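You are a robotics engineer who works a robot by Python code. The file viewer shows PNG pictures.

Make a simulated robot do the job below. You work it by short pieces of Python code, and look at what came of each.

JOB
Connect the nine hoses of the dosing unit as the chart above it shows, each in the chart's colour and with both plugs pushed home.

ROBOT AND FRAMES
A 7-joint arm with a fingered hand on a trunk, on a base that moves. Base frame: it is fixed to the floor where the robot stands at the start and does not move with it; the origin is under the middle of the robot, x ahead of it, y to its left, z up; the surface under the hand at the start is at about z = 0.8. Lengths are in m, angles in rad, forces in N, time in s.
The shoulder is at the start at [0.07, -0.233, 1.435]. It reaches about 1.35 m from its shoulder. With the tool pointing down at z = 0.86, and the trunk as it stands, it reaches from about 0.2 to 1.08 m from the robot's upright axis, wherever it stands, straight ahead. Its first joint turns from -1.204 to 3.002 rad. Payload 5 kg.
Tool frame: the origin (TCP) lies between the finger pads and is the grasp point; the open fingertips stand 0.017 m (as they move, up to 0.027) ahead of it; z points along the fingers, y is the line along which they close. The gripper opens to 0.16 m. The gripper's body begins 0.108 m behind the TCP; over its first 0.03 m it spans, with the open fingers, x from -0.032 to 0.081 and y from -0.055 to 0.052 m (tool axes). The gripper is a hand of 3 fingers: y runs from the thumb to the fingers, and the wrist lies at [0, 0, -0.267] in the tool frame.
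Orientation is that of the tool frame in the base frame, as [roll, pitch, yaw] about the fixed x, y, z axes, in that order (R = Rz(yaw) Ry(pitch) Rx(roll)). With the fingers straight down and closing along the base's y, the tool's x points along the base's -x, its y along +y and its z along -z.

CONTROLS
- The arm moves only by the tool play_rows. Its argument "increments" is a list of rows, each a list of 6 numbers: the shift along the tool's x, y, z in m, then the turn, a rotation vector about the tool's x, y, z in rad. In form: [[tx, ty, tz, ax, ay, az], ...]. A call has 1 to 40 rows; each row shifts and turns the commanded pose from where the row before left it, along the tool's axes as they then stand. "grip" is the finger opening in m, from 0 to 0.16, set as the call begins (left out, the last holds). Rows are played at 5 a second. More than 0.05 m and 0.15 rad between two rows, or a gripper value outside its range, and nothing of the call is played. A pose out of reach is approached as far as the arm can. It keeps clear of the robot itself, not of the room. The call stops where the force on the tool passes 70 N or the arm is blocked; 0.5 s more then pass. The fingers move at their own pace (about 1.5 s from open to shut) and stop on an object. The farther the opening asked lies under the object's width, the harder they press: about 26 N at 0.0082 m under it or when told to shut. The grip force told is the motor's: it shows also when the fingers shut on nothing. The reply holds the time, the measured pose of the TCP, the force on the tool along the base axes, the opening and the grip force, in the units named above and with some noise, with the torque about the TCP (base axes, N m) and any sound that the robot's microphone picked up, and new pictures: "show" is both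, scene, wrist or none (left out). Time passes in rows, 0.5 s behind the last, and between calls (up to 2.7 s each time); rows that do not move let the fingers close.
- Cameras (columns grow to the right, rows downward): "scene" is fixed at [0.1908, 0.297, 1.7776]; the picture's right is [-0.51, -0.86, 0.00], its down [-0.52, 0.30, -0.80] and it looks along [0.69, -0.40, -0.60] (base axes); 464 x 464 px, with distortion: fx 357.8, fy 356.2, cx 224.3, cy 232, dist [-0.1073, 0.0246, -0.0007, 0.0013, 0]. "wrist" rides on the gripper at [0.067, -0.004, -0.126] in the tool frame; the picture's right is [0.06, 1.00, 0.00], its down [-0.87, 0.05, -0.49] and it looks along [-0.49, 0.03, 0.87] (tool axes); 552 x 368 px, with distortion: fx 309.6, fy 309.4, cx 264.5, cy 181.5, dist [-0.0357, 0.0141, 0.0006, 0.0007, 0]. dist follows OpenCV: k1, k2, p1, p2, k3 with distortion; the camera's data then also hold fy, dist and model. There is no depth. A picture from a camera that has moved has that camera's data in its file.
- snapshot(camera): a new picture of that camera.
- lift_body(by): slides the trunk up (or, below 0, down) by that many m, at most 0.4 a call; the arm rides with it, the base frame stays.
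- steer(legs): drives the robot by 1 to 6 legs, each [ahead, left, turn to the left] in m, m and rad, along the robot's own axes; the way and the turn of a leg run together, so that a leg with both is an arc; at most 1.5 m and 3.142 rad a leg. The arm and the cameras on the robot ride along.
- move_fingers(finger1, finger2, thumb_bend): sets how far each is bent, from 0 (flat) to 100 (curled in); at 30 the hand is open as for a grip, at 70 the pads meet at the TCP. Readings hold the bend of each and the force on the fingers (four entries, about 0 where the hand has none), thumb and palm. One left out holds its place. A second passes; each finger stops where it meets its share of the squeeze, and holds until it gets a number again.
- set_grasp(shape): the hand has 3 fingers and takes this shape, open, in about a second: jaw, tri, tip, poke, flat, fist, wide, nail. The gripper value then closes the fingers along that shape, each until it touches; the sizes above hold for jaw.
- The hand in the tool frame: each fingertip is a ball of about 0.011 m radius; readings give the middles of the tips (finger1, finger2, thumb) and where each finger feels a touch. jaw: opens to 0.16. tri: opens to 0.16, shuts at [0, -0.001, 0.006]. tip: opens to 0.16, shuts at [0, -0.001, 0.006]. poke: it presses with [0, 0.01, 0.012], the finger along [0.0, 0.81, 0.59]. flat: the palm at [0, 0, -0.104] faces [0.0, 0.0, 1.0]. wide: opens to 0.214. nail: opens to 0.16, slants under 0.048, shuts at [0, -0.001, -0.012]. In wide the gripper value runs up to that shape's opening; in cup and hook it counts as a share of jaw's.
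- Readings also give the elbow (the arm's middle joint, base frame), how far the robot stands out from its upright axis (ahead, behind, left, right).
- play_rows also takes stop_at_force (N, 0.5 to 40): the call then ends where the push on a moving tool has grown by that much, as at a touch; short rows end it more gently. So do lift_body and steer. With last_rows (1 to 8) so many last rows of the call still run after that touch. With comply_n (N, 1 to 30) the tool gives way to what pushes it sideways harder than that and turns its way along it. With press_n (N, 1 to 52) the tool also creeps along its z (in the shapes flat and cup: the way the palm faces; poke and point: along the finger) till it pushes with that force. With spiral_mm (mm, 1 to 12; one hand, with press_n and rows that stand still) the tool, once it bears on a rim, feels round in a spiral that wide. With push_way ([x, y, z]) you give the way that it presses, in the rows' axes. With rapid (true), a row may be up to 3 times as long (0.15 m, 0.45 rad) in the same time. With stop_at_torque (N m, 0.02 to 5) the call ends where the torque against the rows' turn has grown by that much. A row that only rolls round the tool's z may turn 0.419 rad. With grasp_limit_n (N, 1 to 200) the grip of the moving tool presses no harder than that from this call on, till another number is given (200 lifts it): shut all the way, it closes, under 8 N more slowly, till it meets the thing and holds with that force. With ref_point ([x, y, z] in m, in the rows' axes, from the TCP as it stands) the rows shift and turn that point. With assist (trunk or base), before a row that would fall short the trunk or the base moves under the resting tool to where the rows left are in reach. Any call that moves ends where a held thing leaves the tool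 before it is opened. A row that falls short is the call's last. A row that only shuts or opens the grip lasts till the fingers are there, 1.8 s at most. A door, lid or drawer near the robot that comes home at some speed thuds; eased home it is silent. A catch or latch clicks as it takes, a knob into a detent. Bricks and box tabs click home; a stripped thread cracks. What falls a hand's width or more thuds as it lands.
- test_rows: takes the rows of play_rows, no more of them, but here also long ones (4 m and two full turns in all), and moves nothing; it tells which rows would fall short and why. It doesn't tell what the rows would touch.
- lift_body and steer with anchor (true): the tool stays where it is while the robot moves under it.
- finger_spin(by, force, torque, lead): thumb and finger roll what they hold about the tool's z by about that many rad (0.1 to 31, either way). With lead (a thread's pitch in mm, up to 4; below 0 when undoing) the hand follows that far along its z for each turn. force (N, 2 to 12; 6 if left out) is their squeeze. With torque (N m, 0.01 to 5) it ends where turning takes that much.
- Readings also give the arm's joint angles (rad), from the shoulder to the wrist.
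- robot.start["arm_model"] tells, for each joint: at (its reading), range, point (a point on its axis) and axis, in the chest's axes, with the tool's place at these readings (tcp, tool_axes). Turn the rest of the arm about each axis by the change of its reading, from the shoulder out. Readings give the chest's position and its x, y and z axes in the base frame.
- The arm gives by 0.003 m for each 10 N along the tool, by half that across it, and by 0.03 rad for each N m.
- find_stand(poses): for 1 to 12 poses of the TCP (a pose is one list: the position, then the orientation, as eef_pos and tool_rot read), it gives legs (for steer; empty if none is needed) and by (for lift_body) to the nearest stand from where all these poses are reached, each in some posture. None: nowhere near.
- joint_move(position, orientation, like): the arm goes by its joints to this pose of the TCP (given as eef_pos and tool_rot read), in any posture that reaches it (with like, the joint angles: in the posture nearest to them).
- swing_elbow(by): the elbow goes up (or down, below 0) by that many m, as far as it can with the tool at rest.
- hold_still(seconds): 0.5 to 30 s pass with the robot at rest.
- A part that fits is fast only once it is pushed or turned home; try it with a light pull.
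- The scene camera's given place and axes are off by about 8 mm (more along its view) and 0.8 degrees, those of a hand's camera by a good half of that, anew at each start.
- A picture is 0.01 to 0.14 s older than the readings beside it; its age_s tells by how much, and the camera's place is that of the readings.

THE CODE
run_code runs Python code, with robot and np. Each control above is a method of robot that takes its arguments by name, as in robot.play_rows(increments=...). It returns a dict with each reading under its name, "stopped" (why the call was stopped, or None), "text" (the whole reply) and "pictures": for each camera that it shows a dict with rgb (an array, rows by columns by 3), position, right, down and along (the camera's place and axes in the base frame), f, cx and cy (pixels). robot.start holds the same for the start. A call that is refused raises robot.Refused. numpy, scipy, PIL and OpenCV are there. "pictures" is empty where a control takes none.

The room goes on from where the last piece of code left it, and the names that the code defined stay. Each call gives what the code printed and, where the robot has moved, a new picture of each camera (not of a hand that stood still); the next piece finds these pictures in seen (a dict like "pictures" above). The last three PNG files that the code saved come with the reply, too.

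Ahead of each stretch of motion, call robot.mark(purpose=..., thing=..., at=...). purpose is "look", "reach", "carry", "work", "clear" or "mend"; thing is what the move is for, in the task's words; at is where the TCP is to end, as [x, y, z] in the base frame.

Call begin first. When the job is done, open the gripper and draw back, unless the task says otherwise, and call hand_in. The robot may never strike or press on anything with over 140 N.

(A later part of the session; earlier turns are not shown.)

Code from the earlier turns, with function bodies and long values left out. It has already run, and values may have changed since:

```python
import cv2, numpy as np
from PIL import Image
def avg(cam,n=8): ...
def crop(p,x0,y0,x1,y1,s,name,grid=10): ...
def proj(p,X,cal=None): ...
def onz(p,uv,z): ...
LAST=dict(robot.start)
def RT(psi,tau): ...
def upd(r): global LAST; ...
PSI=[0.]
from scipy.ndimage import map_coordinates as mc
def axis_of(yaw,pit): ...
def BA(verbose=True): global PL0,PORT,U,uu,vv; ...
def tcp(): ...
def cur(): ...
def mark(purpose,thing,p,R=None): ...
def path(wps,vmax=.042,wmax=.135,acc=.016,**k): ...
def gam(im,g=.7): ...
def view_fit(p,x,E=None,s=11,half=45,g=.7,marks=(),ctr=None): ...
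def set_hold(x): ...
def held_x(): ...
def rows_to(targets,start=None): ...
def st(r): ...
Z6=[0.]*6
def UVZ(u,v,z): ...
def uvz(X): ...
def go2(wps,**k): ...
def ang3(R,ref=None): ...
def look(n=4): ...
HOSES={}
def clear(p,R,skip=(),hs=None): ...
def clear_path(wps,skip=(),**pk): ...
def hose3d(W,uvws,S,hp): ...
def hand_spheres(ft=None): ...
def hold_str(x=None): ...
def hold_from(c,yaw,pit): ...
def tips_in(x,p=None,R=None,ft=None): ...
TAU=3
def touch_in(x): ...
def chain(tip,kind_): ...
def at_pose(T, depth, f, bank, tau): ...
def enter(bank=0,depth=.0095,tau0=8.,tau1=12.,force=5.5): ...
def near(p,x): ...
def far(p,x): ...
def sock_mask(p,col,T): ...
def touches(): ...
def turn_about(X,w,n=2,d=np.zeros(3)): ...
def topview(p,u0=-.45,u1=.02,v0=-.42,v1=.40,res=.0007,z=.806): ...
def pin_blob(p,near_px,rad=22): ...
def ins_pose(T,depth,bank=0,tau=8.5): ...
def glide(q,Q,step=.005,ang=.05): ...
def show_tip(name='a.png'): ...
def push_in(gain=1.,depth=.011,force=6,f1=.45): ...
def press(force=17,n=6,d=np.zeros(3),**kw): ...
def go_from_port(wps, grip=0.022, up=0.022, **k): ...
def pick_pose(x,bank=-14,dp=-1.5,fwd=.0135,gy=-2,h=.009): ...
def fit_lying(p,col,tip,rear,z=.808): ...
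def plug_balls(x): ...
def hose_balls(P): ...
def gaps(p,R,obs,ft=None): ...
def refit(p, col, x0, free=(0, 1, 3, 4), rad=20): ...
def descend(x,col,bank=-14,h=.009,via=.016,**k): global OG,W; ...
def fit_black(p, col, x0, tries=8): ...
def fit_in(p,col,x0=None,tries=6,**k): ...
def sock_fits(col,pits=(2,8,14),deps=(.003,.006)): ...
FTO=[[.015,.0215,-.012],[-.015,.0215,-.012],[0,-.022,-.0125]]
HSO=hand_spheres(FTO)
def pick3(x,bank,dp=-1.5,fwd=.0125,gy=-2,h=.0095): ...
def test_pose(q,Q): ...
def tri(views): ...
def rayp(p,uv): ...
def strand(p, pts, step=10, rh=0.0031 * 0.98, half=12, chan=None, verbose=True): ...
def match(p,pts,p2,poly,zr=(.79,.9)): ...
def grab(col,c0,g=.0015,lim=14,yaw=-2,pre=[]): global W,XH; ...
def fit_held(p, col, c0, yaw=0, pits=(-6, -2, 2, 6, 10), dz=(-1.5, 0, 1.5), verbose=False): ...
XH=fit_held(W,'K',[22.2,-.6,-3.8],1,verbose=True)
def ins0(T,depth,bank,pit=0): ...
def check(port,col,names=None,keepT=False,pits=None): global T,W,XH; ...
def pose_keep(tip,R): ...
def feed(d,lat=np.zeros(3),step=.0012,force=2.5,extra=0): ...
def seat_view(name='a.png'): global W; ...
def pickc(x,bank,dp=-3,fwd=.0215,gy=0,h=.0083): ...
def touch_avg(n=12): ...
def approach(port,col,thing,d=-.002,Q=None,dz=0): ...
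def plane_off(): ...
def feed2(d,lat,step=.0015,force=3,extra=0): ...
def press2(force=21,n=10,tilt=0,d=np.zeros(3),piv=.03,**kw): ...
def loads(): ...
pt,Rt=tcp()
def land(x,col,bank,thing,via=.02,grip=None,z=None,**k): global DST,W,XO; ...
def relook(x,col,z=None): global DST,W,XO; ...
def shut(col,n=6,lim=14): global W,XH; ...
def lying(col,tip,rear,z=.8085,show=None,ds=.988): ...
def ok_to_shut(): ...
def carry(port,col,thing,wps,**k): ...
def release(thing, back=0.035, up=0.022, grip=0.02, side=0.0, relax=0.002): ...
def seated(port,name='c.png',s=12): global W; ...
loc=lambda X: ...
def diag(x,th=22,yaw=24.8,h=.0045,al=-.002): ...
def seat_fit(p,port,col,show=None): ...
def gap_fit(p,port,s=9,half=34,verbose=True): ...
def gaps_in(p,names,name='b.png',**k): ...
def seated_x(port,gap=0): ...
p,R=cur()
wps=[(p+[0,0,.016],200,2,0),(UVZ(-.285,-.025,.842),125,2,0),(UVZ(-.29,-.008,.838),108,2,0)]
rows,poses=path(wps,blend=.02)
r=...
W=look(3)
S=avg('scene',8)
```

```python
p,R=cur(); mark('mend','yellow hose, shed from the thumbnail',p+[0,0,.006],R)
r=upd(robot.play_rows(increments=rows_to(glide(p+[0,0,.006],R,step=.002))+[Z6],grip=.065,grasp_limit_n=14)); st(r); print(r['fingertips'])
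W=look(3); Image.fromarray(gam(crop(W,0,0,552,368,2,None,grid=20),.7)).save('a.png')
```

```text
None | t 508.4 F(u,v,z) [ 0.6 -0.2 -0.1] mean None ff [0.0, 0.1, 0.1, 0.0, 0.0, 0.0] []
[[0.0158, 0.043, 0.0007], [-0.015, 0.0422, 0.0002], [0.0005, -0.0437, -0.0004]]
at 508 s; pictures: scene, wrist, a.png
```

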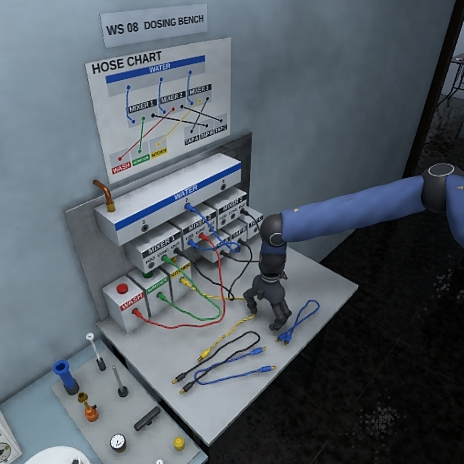

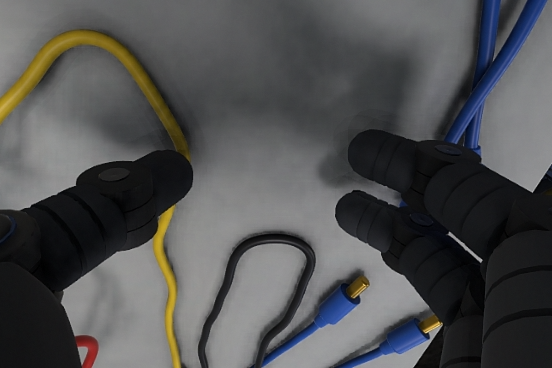

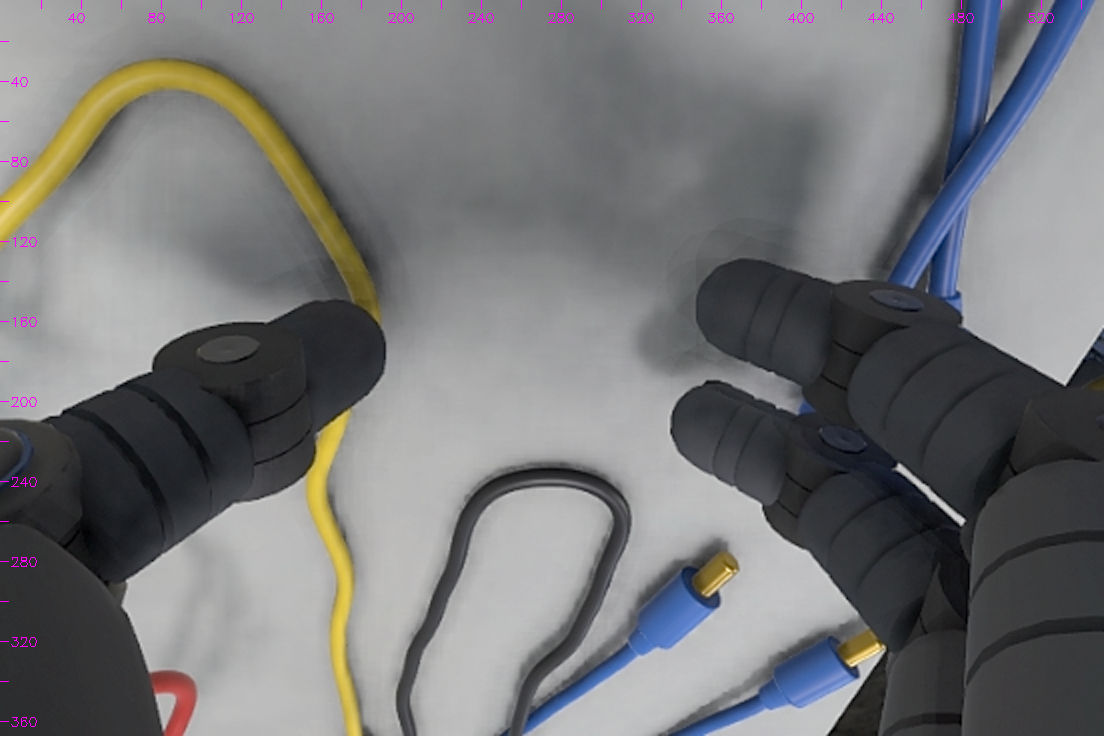

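```python
S=avg('scene',8); Image.fromarray(gam(topview(S,u1=-.05,v0=-.15),.7)).save('b.png')
HOSES['red']=[(-.037,0,1.027),(-.076,.006,1.01),(-.113,.026,.983),(-.14,.05,.945),(-.172,.068,.895),(-.19,.09,.868),(-.202,.115,.855),(-.197,.135,.852),(-.174,.178,.852),(-.14,.208,.853),(-.12,.245,.856),(-.07,.29,.878),(-.037,.3,.885)]
print([uvz(onz(S,[q],.808)) for q in[(199,359),(204,355),(210,350)]])
G=UVZ(-.242,.198,.816)
wps=[(UVZ(-.305,.04,.868),105,2,0),(UVZ(-.30,.12,.875),100,2,0),(G+[0,0,.05],97,1,0)]
print(clear_path(wps,skip=('yel',),blend=.04)); rows,poses=path(wps,blend=.04); print(robot.test_rows(increments=rows)['text'][:60])
mark('reach','yellow hose plug for Mixer 3 C',G)
r=go2(wps,kw=dict(grip=.02),blend=.04,settle=1); W=look(4); Image.fromarray(gam(crop(W,100,0,440,300,3.3,None),.7)).save('a.png')
```

```text
[array([-0.2411,  0.2435,  0.808 ]), array([-0.2417,  0.2228,  0.808 ]), array([-0.242 ,  0.1971,  0.808 ])]
(9, {'table': (34, 'f1', 0), 'unit': (161, 'th-SURF', 8), 'plugs': (111, 'th-SURF', 8), 'blue': (30, 'wrist', 2), 'K2': (49, 'th', 0), 'grn': (-4, 'th', 5), 'K1': (128, 'cam', 0), 'red': (18, 'th', 8)})
every row is in reach
fingertips at the last pose, as now be
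10 rows; err mm [-0.5  1.6 -1.1] ang [96.5  0.6 -0. ] | None t 510.5 F [0.4, 0.1, 0.3] ff [0.0, 0.0, 0.1, 0.0, 0.0, 0.1]
at 511 s; pictures: scene, wrist, b.png, a.png
```

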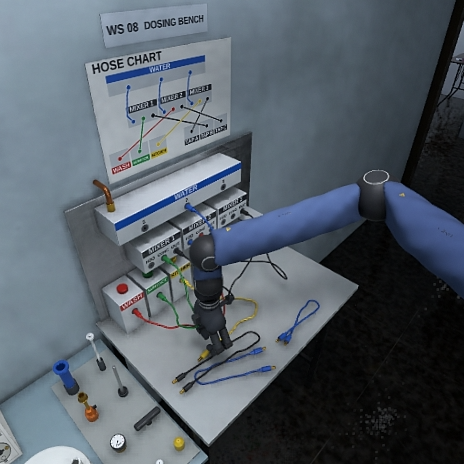

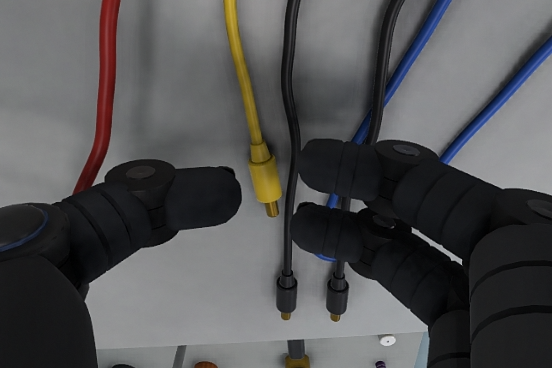

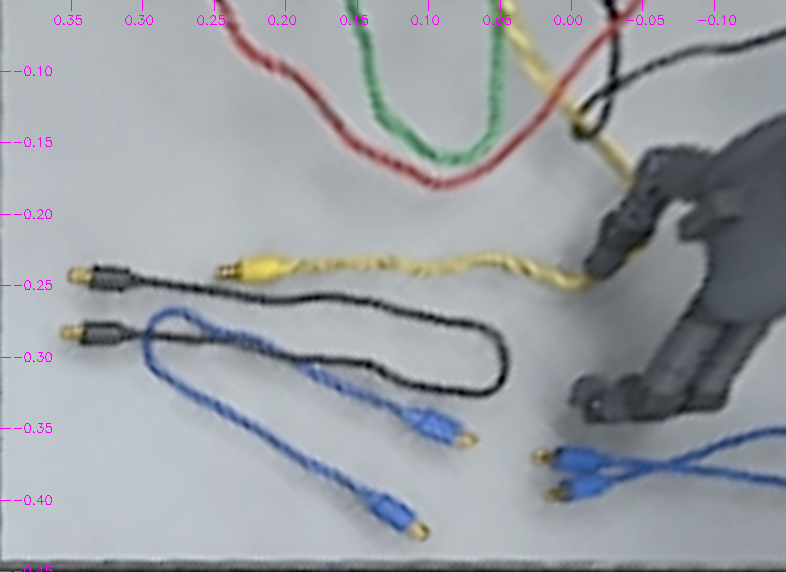

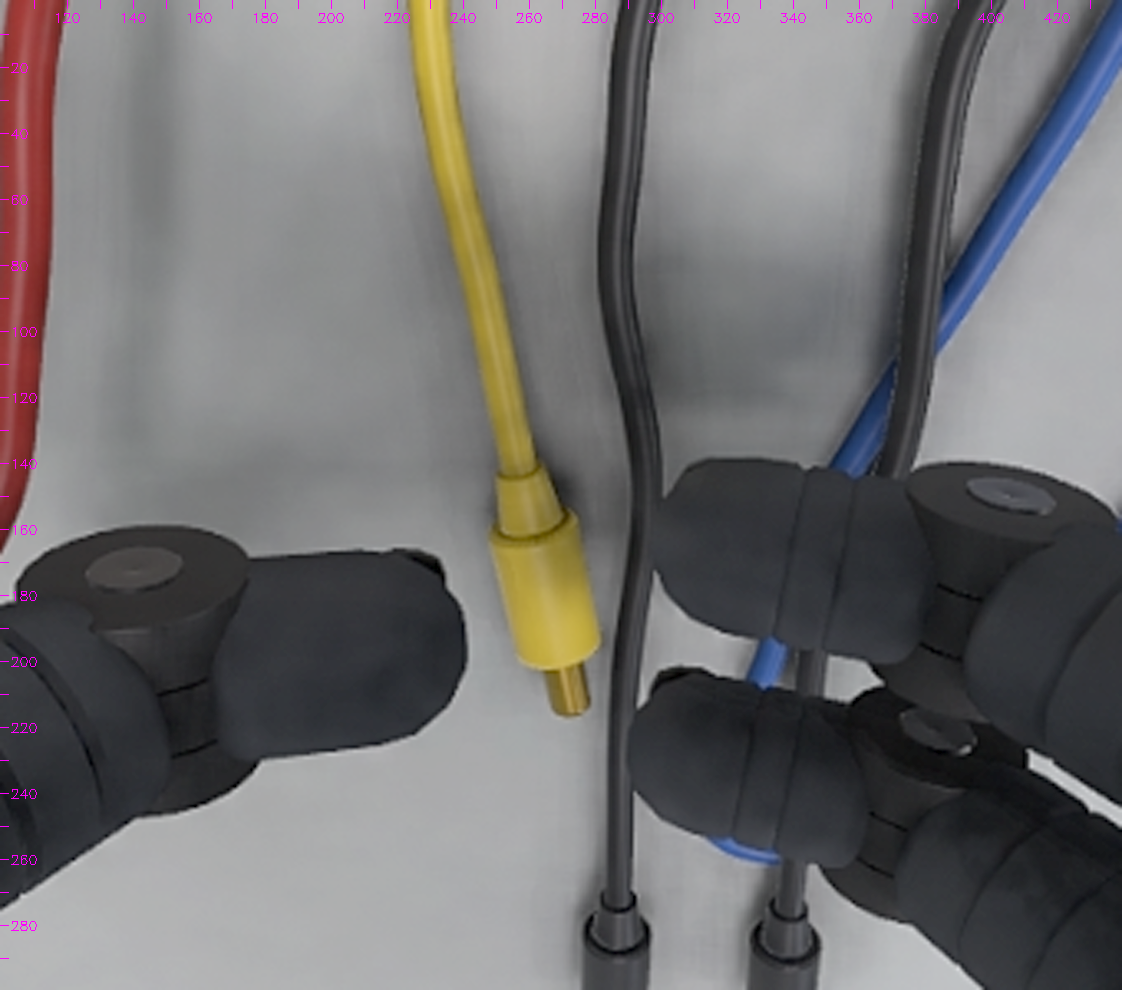

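```python
XY=lying('Y',(272,212),(257,143),show='b.png')
k3=onz(W,[(292,10),(287,70),(291,110),(295,140),(293,180),(289,220),(287,265)],.8031); k3b=onz(W,[(390,15),(380,70),(373,130),(345,205)],.806)
rd=np.array([UVZ(*q) for q in hose3d(W,[(110,5),(108,60),(105,120),(97,160),(82,190)],S,[(223,315),(216,322),(200,326),(185,325),(172,328)])])
a=axis_of(XY[3],0); l=np.cross([0,0,1.],a); FR=np.stack([a,l,[0,0,1.]],1); print(((k3-XY[:3])@FR*1000).round(1))
obs={'k3':hose_balls(k3),'k3b':hose_balls(k3b),'red':hose_balls(rd)}
ftc=[[.0147,.006,-.0125],[-.015,.014,-.0111],[.0002,-.0168,-.0134]]
for b in(0,3,6,8):
    G,Rg=pickc(XY,b,dp=-1.5,h=.0068,fwd=.0218); print(b,gaps(G,Rg,obs,FTO),gaps(G,Rg,obs,ftc)['k3'])
```

```text
Y [-0.2381  0.2226  0.808 ] rel 95.2 pitch -0.8 scale 1.003 fit 0.12 86 89
(110, 5) [-0.1877  0.127   0.8331] 0.1
(108, 60) [-0.1831  0.1458  0.8393] 0.1
(105, 120) [-0.1784  0.1671  0.8484] 0.1
(97, 160) [-0.172   0.182   0.8538] 0.1
(82, 190) [-0.1627  0.1935  0.8576] 0.1
[[-83.6  28.9  -4.9]
 [-57.1  22.4  -4.9]
 [-35.9  21.4  -4.9]
 [-18.   21.1  -4.9]
 [  8.   16.2  -4.9]
 [ 38.1   9.2  -4.9]
 [ 78.8   1.7  -4.9]]
0 {'k3': (np.float64(-2.2), 'f1'), 'k3b': (np.float64(7.0), 'f2'), 'red': (np.float64(-4.2), 'th'), 'table': (np.float64(3.6), 'th')} (np.float64(-2.0), 'f2')
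3 {'k3': (np.float64(-1.1), 'f1'), 'k3b': (np.float64(9.4), 'f2'), 'red': (np.float64(-6.1), 'th'), 'table': (np.float64(2.5), 'th')} (np.float64(-1.1), 'f2')
6 {'k3': (np.float64(0.0), 'f1'), 'k3b': (np.float64(11.8), 'f2'), 'red': (np.float64(-6.8), 'th'), 'table': (np.float64(1.3), 'th')} (np.float64(-0.3), 'f2')
8 {'k3': (np.float64(0.8), 'f1'), 'k3b': (np.float64(13.5), 'f2'), 'red': (np.float64(-6.5), 'th'), 'table': (np.float64(0.6), 'th')} (np.float64(0.2), 'f2')
at 511 s; pictures: b.png
```

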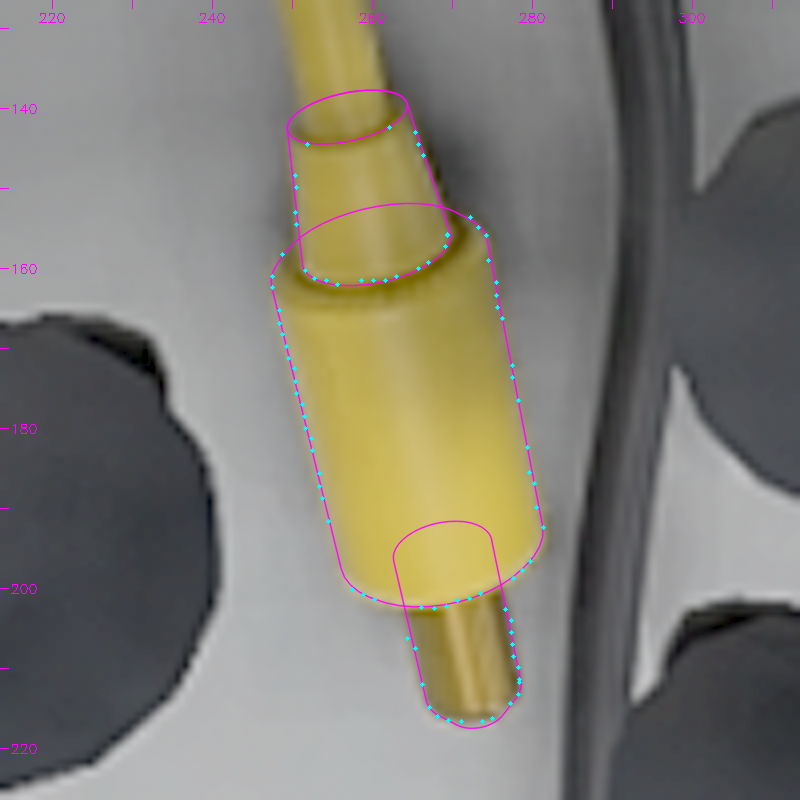

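```python
DS=.995; land(XY,'Y',6,'yellow hose plug for Mixer 3 C',h=.0072,dp=-1.5,fwd=.0218,grip=.016); print(ok_to_shut())
```

```text
7 rows; err mm [-0.2  3.1  0.8] ang [110.8   1.1   5.9] | None t 512.2 F [0.0, 0.1, 0.5] ff [0.0, 0.1, 0.1, 0.0, 0.0, 0.0] 
fit 110.5 0.19 90 95 hold (array([18.9,  0.5, -5.7]), array([-0.2,  1.2]))
on the table: scale 1.015 [-0.2386  0.2243  0.808 ] pitch -0.7 (array([20.7,  0.6, -7.8]), array([-0.2,  1.2])) {'rear': [-35.4, 17.4, 9.3], 'front': [-5.4, 16.8, 10.3], 'thumb': [-19.8, -21.1, 6.8]}
h at thumb 8.2
True
at 512 s; pictures: scene, wrist, a.png
```

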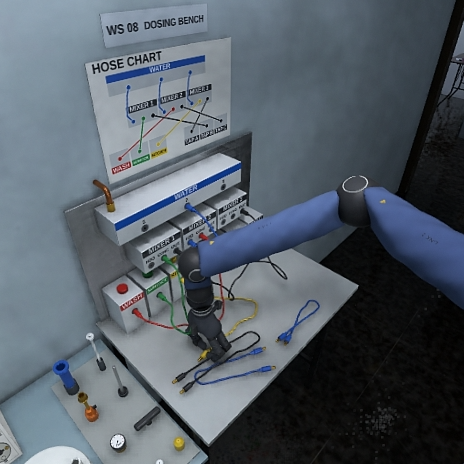

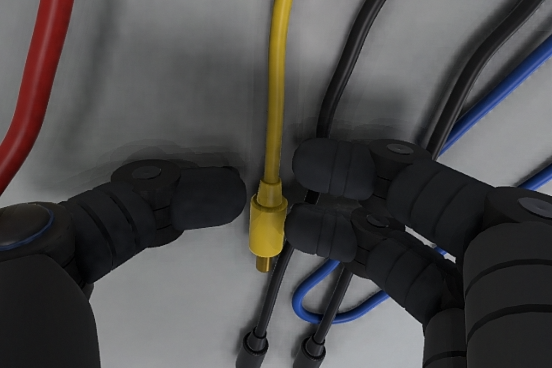

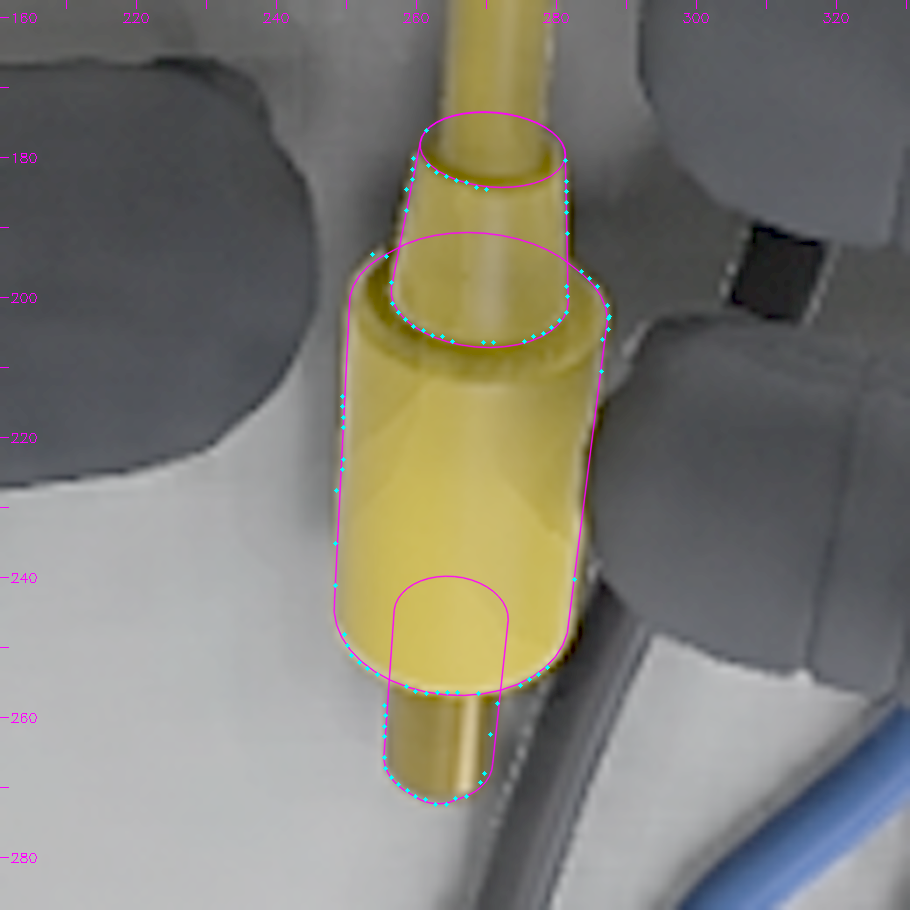

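```python
def shut2(col,d,n=5,lim=14):
    global W,XH
    p,R=cur(); B=R@RT(0,TAU).T; r=upd(robot.play_rows(increments=rows_to([(p+B@np.array(d),R)])+[Z6]*n,grip=0,grasp_limit_n=lim)); st(r); print(r['fingertips'],r['opening'],r['finger_force'],r.get('touch'))
    c,(yw,pt)=hold_str(XO); W=look(4); XH=fit_held(W,col,[c[0],-1.5,c[2]],1,pits=(pt-3,pt+1,pt+5),dz=(-1,0,1)); set_hold(near(W,XH[0]))
    Image.fromarray(view_fit(W,XH[0],XH[1],s=7,half=65,g=.5)).save('a.png')
DS=1.003; shut2('Y',[-.0015,.0008,-.0006])
```

```text
None | t 513.7 F(u,v,z) [-0.2 -0.6  1.5] mean [-0.02, -0.54, 0.92] ff [0.0, 2.4, 0.0, 0.1, 3.5, 0.1] []
[[0.0154, 0.0063, -0.012], [-0.0152, 0.0134, -0.0127], [0.0004, -0.016, -0.0132]] 0.0027 4.9 [None, [-0.014, 0.0045, -0.009], [-0.0007, -0.006, -0.0088]]
fit 34.5 0.14 21 26 hold (array([25.8, -2.7, -6. ]), array([ 0.7, -7.6]))
at 514 s; pictures: scene, wrist, a.png
```

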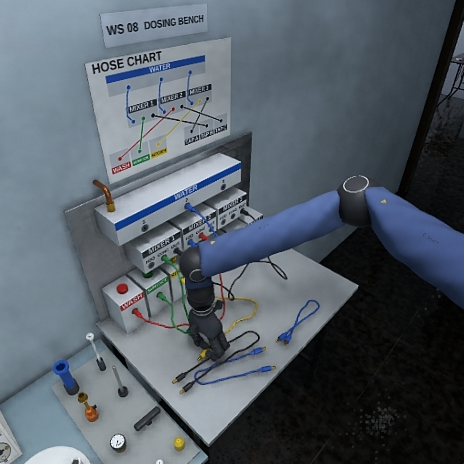

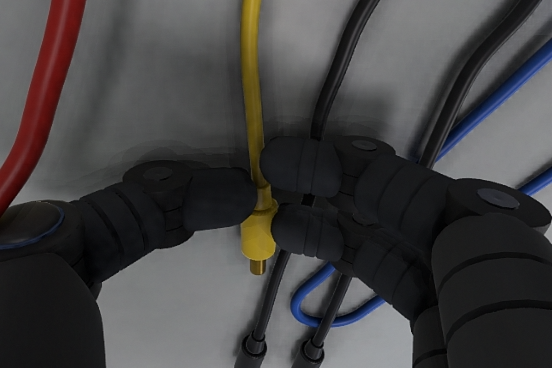

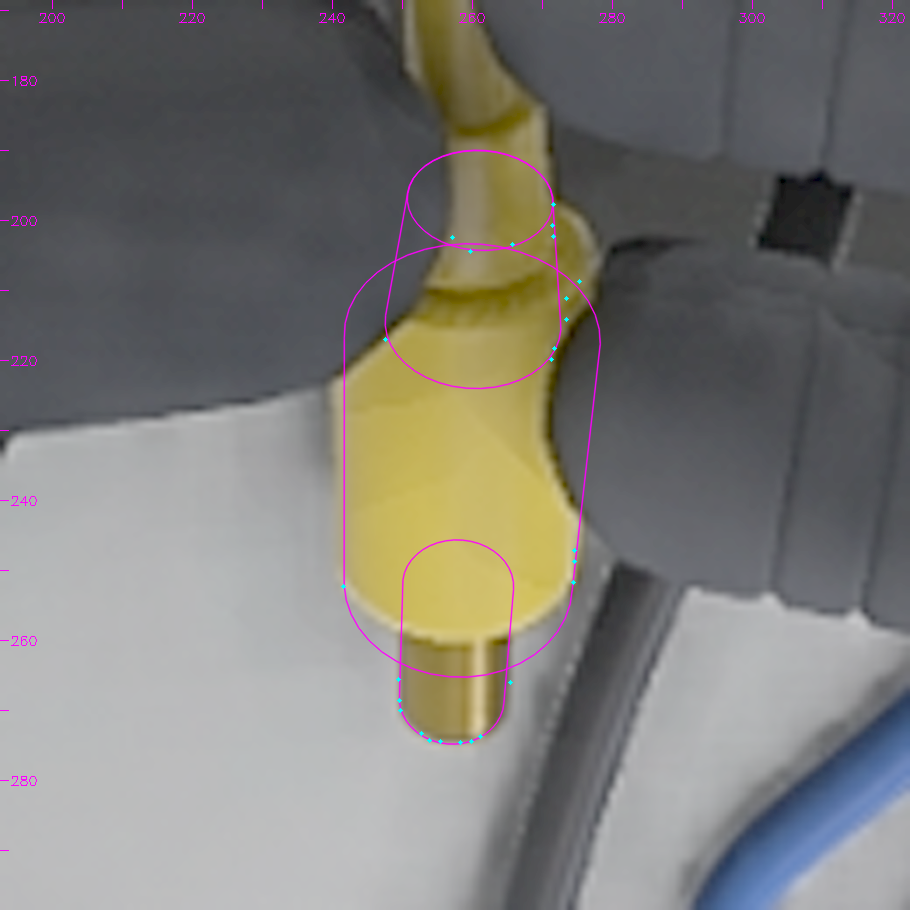

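```python
XH=fit_held(W,'Y',[22,-3.2,-6.5],2,pits=(-2,0,2,4),dz=(-1,0,1)); set_hold(near(W,XH[0])); Image.fromarray(view_fit(W,XH[0],XH[1],s=7,half=65,g=.5)).save('a.png'); print(uvz(held_x()[:3]))
HS=hand_spheres(); T=PORT['M3C']+[0,0,.001]-vv*.0004
HOSES['grn']=[(-.037,.16,1.027),(-.09,.155,1.0),(-.15,.135,.93),(-.19,.115,.865),(-.185,.14,.85),(-.14,.18,.85),(-.09,.195,.87),(-.037,.2,.885)]
for b in(0,-5,-10,-14,-18):
    q,Q=ins0(T,.0157,b,2.5); print(b,np.round(ang3(Q,15),1),clear(q,Q,skip=('yel',)))
```

```text
fit 81.0 0.16 65 69 hold (array([20.4, -3.3, -5.3]), array([2. , 1.3]))
[-0.2342  0.2194  0.8077]
0 [13.7  4.2  0.1] {'table': (219, 'f1'), 'unit': (4, 'f2-M3'), 'plugs': (1, 'th-M3O'), 'blue': (138, 'f1'), 'K2': (133, 'th'), 'grn': (246, 'f2'), 'K1': (3, 'th'), 'red': (94, 'f1')}
-5 [13.7  4.4 -4.9] {'table': (218, 'f1'), 'unit': (4, 'f2-M3'), 'plugs': (4, 'th-M3O'), 'blue': (133, 'f1'), 'K2': (134, 'th'), 'grn': (241, 'f2'), 'K1': (6, 'th'), 'red': (88, 'f1')}
-10 [13.7  4.6 -9.9] {'table': (217, 'f1'), 'unit': (4, 'f2-M3'), 'plugs': (7, 'th-M3O'), 'blue': (127, 'palm'), 'K2': (135, 'th'), 'grn': (236, 'f2'), 'K1': (9, 'th'), 'red': (82, 'f1')}
-14 [ 13.7   4.7 -13.9] {'table': (216, 'f1'), 'unit': (4, 'f2-M3'), 'plugs': (9, 'th-M3O'), 'blue': (119, 'palm'), 'K2': (136, 'f1'), 'grn': (233, 'f2'), 'K1': (12, 'th'), 'red': (78, 'f2')}
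-18 [ 13.6   4.9 -17.9] {'table': (215, 'f1'), 'unit': (4, 'f2-M3'), 'plugs': (12, 'th-M3O'), 'blue': (111, 'wrist'), 'K2': (135, 'f1'), 'grn': (230, 'f2'), 'K1': (14, 'th'), 'red': (74, 'f2')}
at 514 s; pictures: a.png
```

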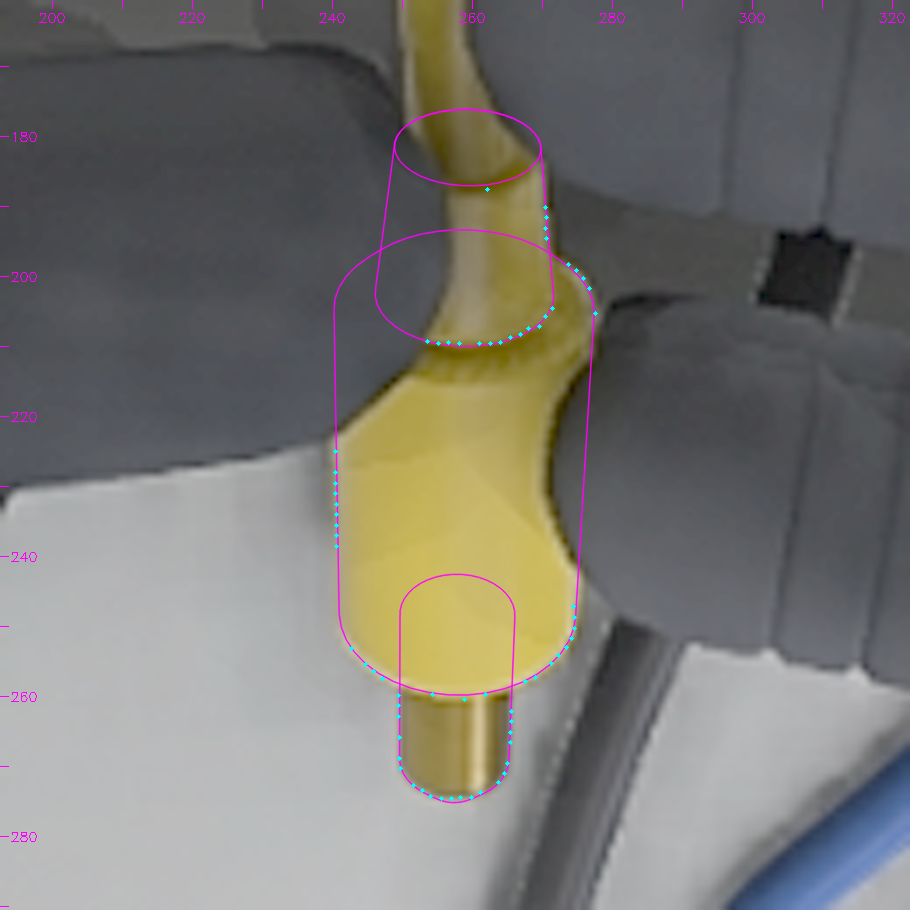

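```python
q,Q=ins0(T,-.009,-13,1.5); a=ang3(Q,15); p,R=cur(); a0=ang3(R,PSI[0]); HOSES.pop('yel')
wps=[(p+[0,0,.045]-uu*.025,108,2,2),(UVZ(-.315,.12,.92),85,3,-3),(UVZ(-.315,-.03,.97),45,3,-5),(UVZ(-.19,-.135,1.02),a[0]+3,a[1],-11),(q-uu*.03+vv*.004,)+a,(q,)+a]
print(clear_path(wps)); rows,poses=path(wps,vmax=.038); print(len(rows),robot.test_rows(increments=rows)['text'][:100])
```

```text
(20, {'table': (11, 'th', 0), 'unit': (28, 'f2-M3', 19), 'plugs': (14, 'th-M3O', 19), 'blue': (48, 'palm', 7), 'K2': (95, 'cam', 0), 'grn': (22, 'th', 0), 'K1': (19, 'th', 19), 'red': (2, 'th', 0)})
20 every row is in reach
fingertips at the last pose, as now bent (base frame): [[1.032, -0.284, 1.031]
at 514 s; pictures: scene, wrist
```

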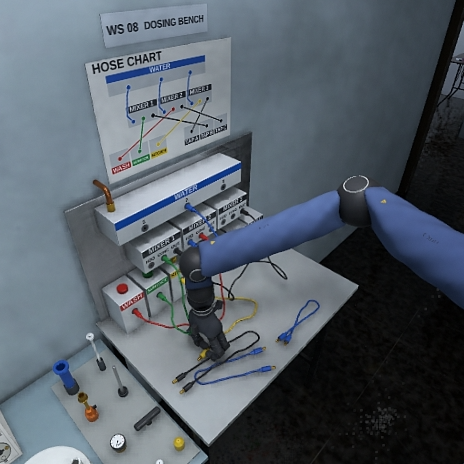

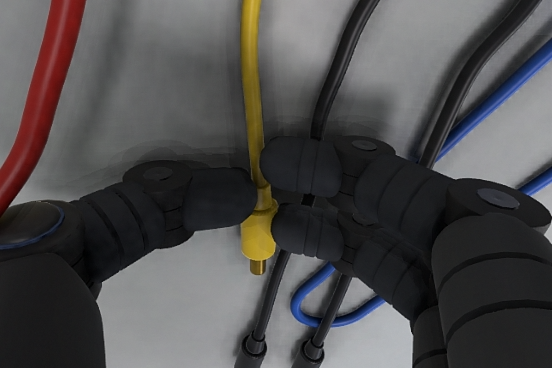

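```python
carry('M3C','Y','yellow hose plug into Mixer 3 C',wps)
S=avg('scene',6); Image.fromarray(gam(crop(S,135,195,325,400,5,None),.7)).save('b.png')
```

```text
(20, {'table': (11, 'th', 0), 'unit': (28, 'f2-M3', 19), 'plugs': (14, 'th-M3O', 19), 'blue': (48, 'palm', 7), 'K2': (95, 'cam', 0), 'grn': (22, 'th', 0), 'K1': (19, 'th', 19), 'red': (2, 'th', 0)})
21 rows; err mm [-0.4  1.5  2. ] ang [ 13.6   3.8 -13.2] | None t 518.8 F [0.3, 0.1, -0.6] ff [0.1, 8.3, 0.1, 0.0, 12.5, 0.1] 
[[0.0152, 0.0056, -0.011], [-0.0146, 0.0115, -0.0111], [-0.0003, -0.0147, -0.0123]] [None, [-0.0138, 0.0049, -0.0045], [-0.0039, -0.0077, -0.0037]]
fit 52.5 0.18 36 39 hold (array([21.1, -3.3, -6.4]), array([0.7, 3.2]))
ports [('M3C', array([-1., -2.]), 1.019, 38), ('M3H', array([ 0.4, -1.9]), 1.023, 33)] offset u,v,z [-2.5 -0.3  0.9]
tip err (array([-5.8,  0.6,  2.3]), array([-0.5,  3.8])) {'rear': [-35.8, 10.5, 3.8], 'front': [-5.9, 15.9, 2.5], 'thumb': [-20.5, -9.1, 9.7]}
forearm [-0.0876 -0.0501  1.3711] [1.775, 0.293, -2.114, 0.906, -1.323, 0.202, 0.368]
at 519 s; pictures: scene, wrist, a.png, b.png
```

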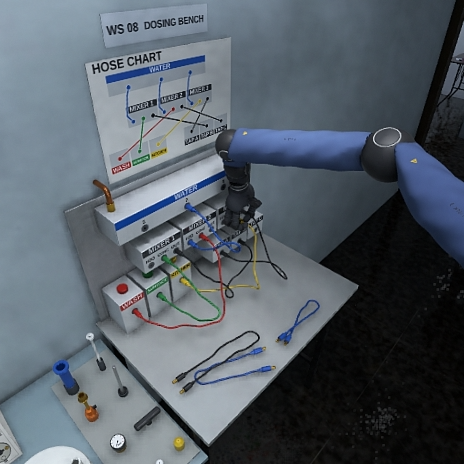

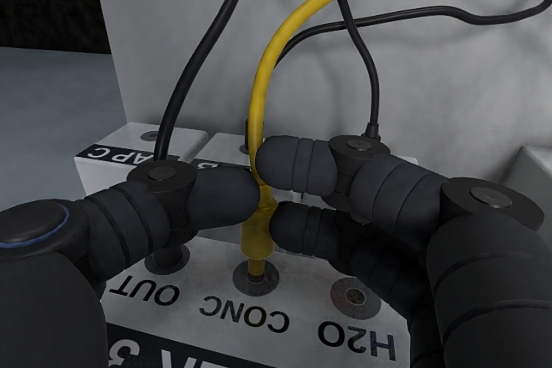

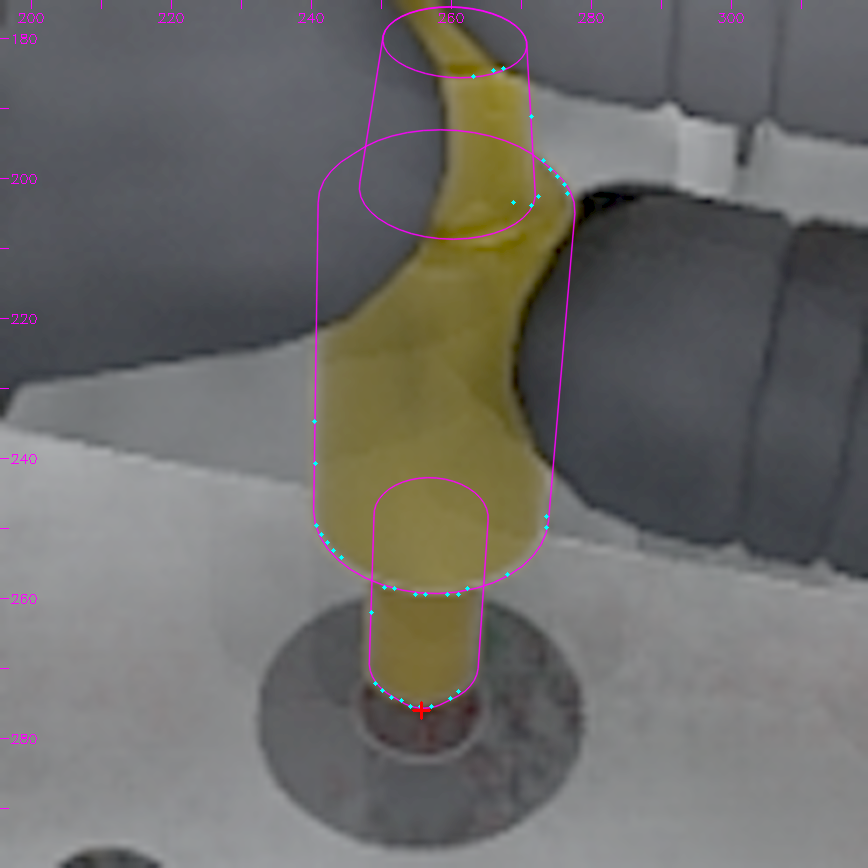

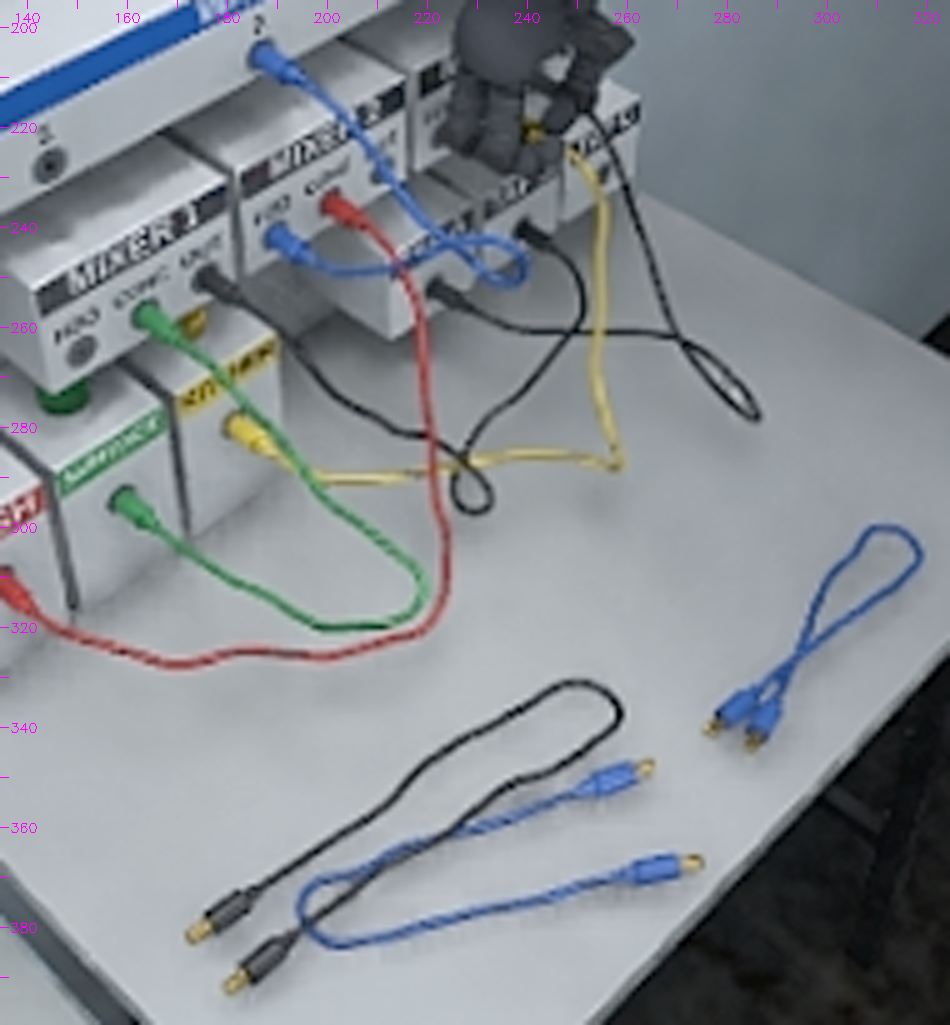

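```python
q,Q=ins0(T,-.0015,-13,2.0); print(ang3(Q,15))
approach('M3C','Y','yellow hose plug into Mixer 3 C',d=-.0015,Q=Q,dz=.0002); plane_off()
```

```text
(np.float64(14.989920594297654), np.float64(1.9582854463095238), np.float64(-12.966180546831868))
None | t 519.6 F(u,v,z) [ 1.   0.2 -0.1] mean None ff [0.1, 8.3, 0.0, 0.1, 12.5, 0.0] []
fit 61.5 0.12 44 45 hold (array([21.9, -3.1, -6.9]), array([0.1, 2.5]))
ports [('M3C', array([-0.8, -0.3]), 1.022, 41), ('M3H', array([ 0.6, -0.2]), 1.024, 32)] offset u,v,z [-1.8 -0.1  1.4]
tip err (array([-2. , -0.4,  0.6]), array([-0.1,  1.6])) {'rear': [-36.8, 10.0, 4.1], 'front': [-7.0, 15.8, 3.1], 'thumb': [-21.3, -9.5, 10.1]}
offset if at the face (v,z) [-0.7 -1.1]
at 520 s; pictures: scene, wrist, a.png
```

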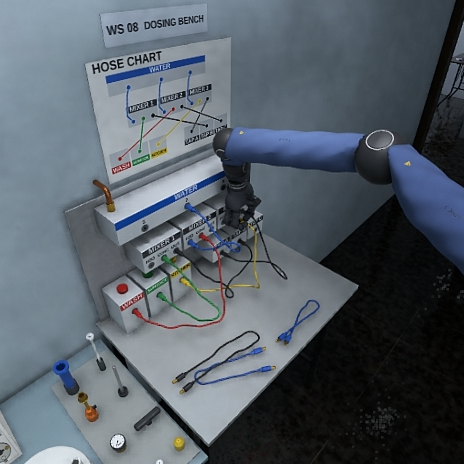

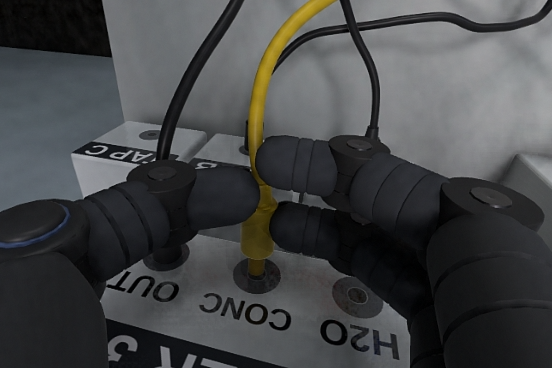

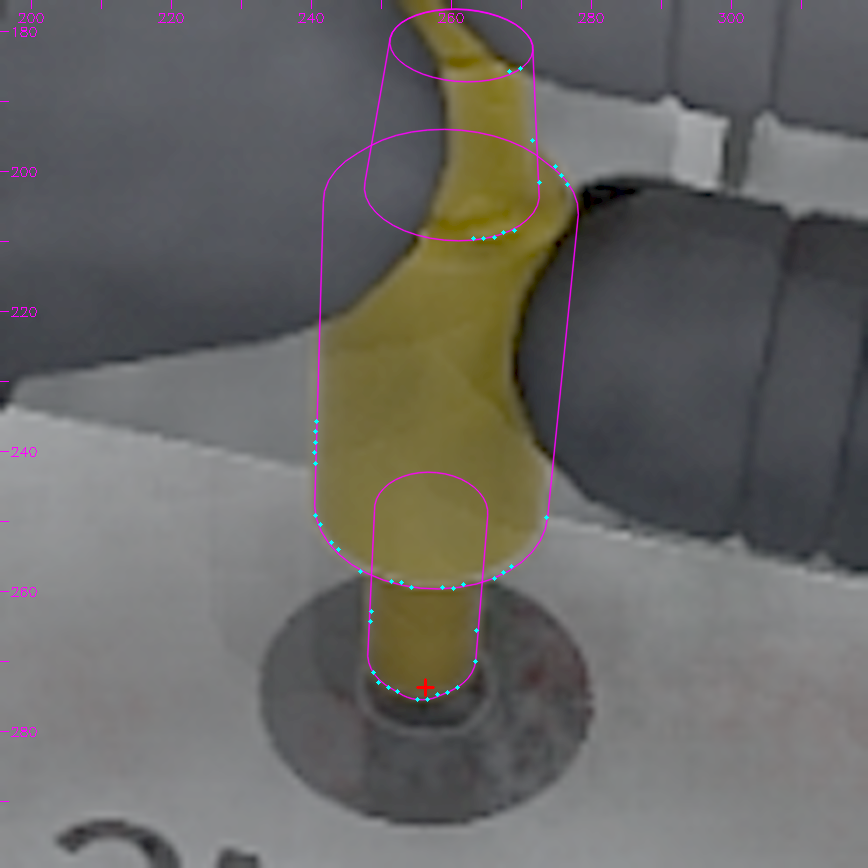

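```python
r=feed(.014,np.array([0,0,-.0005])+vv*.0004,step=.0015,force=3); seat_view(); print(clear(*cur()))
```

```text
stopped in row 8: the force on the tool changed by as much as was asked; the commanded pose now lies on the row's line, as far along as the tool got | t 521.8 F(u,v,z) [ 0.   0.  -0.9] mean None ff [0.1, 8.0, 0.1, 0.0, 14.6, 0.1] []
moved [ 8.9 -0.2 -2.5] tip [ 6.9 -0.6 -2. ]
{'table': (219, 'f1'), 'unit': (13, 'wrist-water'), 'plugs': (12, 'th-M3O'), 'blue': (121, 'palm'), 'K2': (138, 'th'), 'grn': (233, 'f2'), 'K1': (13, 'th'), 'red': (78, 'f2')}
at 522 s; pictures: scene, wrist, a.png
```

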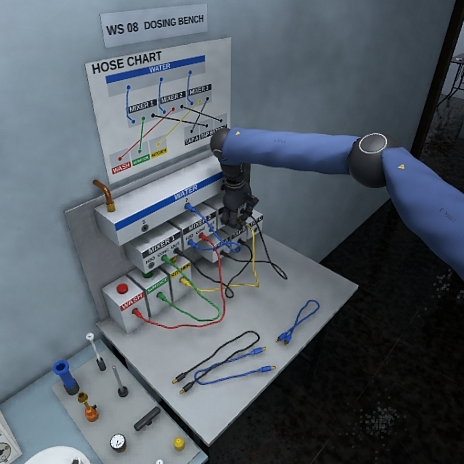

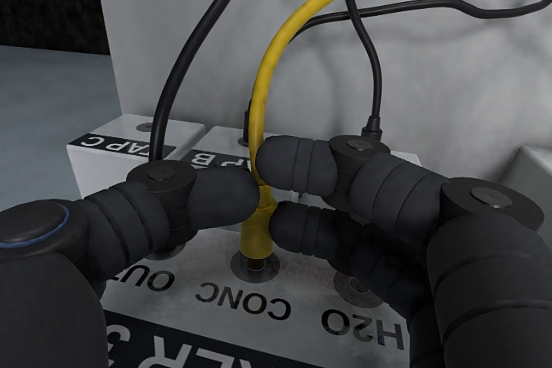

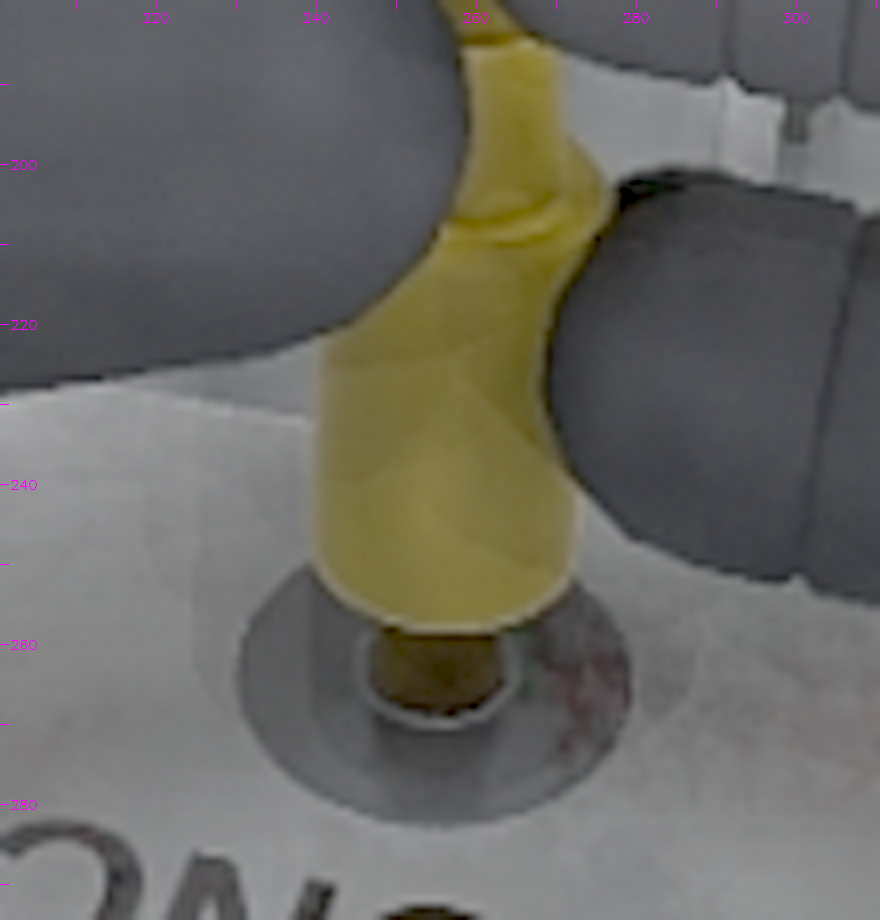

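```python
def vgap(p,cx=255):
    I=p['rgb'].astype(float); ys=np.arange(225,300,.1); col=lambda C:np.mean([mc(C,[ys,np.full_like(ys,cx+d)],order=1) for d in(-2,-1,0,1,2)],0)
    L=col(I.mean(2)); Y=col((I[...,0]+I[...,1])/2-I[...,2]); gY=-np.gradient(Y); i=gY[:400].argmax(); gL=np.gradient(L); j=i+40+gL[i+40:].argmax()
    cen=lambda g,k:(ys[k-12:k+13]*np.clip(g[k-12:k+13],0,None)**2).sum()/(np.clip(g[k-12:k+13],0,None)**2).sum()
    return round(cen(gY,i),2),round(cen(gL,j),2)
print(vgap(W))
p,R=cur(); tg=turn_about(T-uu*.03,-R[:,1]*np.radians(1.2),5,d=uu*.009+[0,0,.001])
r=upd(robot.play_rows(increments=rows_to(tg),grasp_limit_n=20)); st(r); W=look(2); a_,b_=vgap(W); print(a_,b_,b_-a_); loads(); seat_view()
```

```text
(np.float64(258.33), np.float64(295.63))
None | t 523.5 F(u,v,z) [-11.9  -0.4  -1.4] mean None ff [0.1, 11.3, 0.0, 0.0, 22.4, 0.0] []
256.57 285.67 29.100000000000023
F [-11.9  -0.4  -1.4] M about the mouth [-0.052  0.048 -0.065] hand [ 15.3   2.8 -13.1] tip (array([13. ,  0.6,  0.7]), array([0.2, 2.2]))
at 524 s; pictures: scene, wrist, a.png
```

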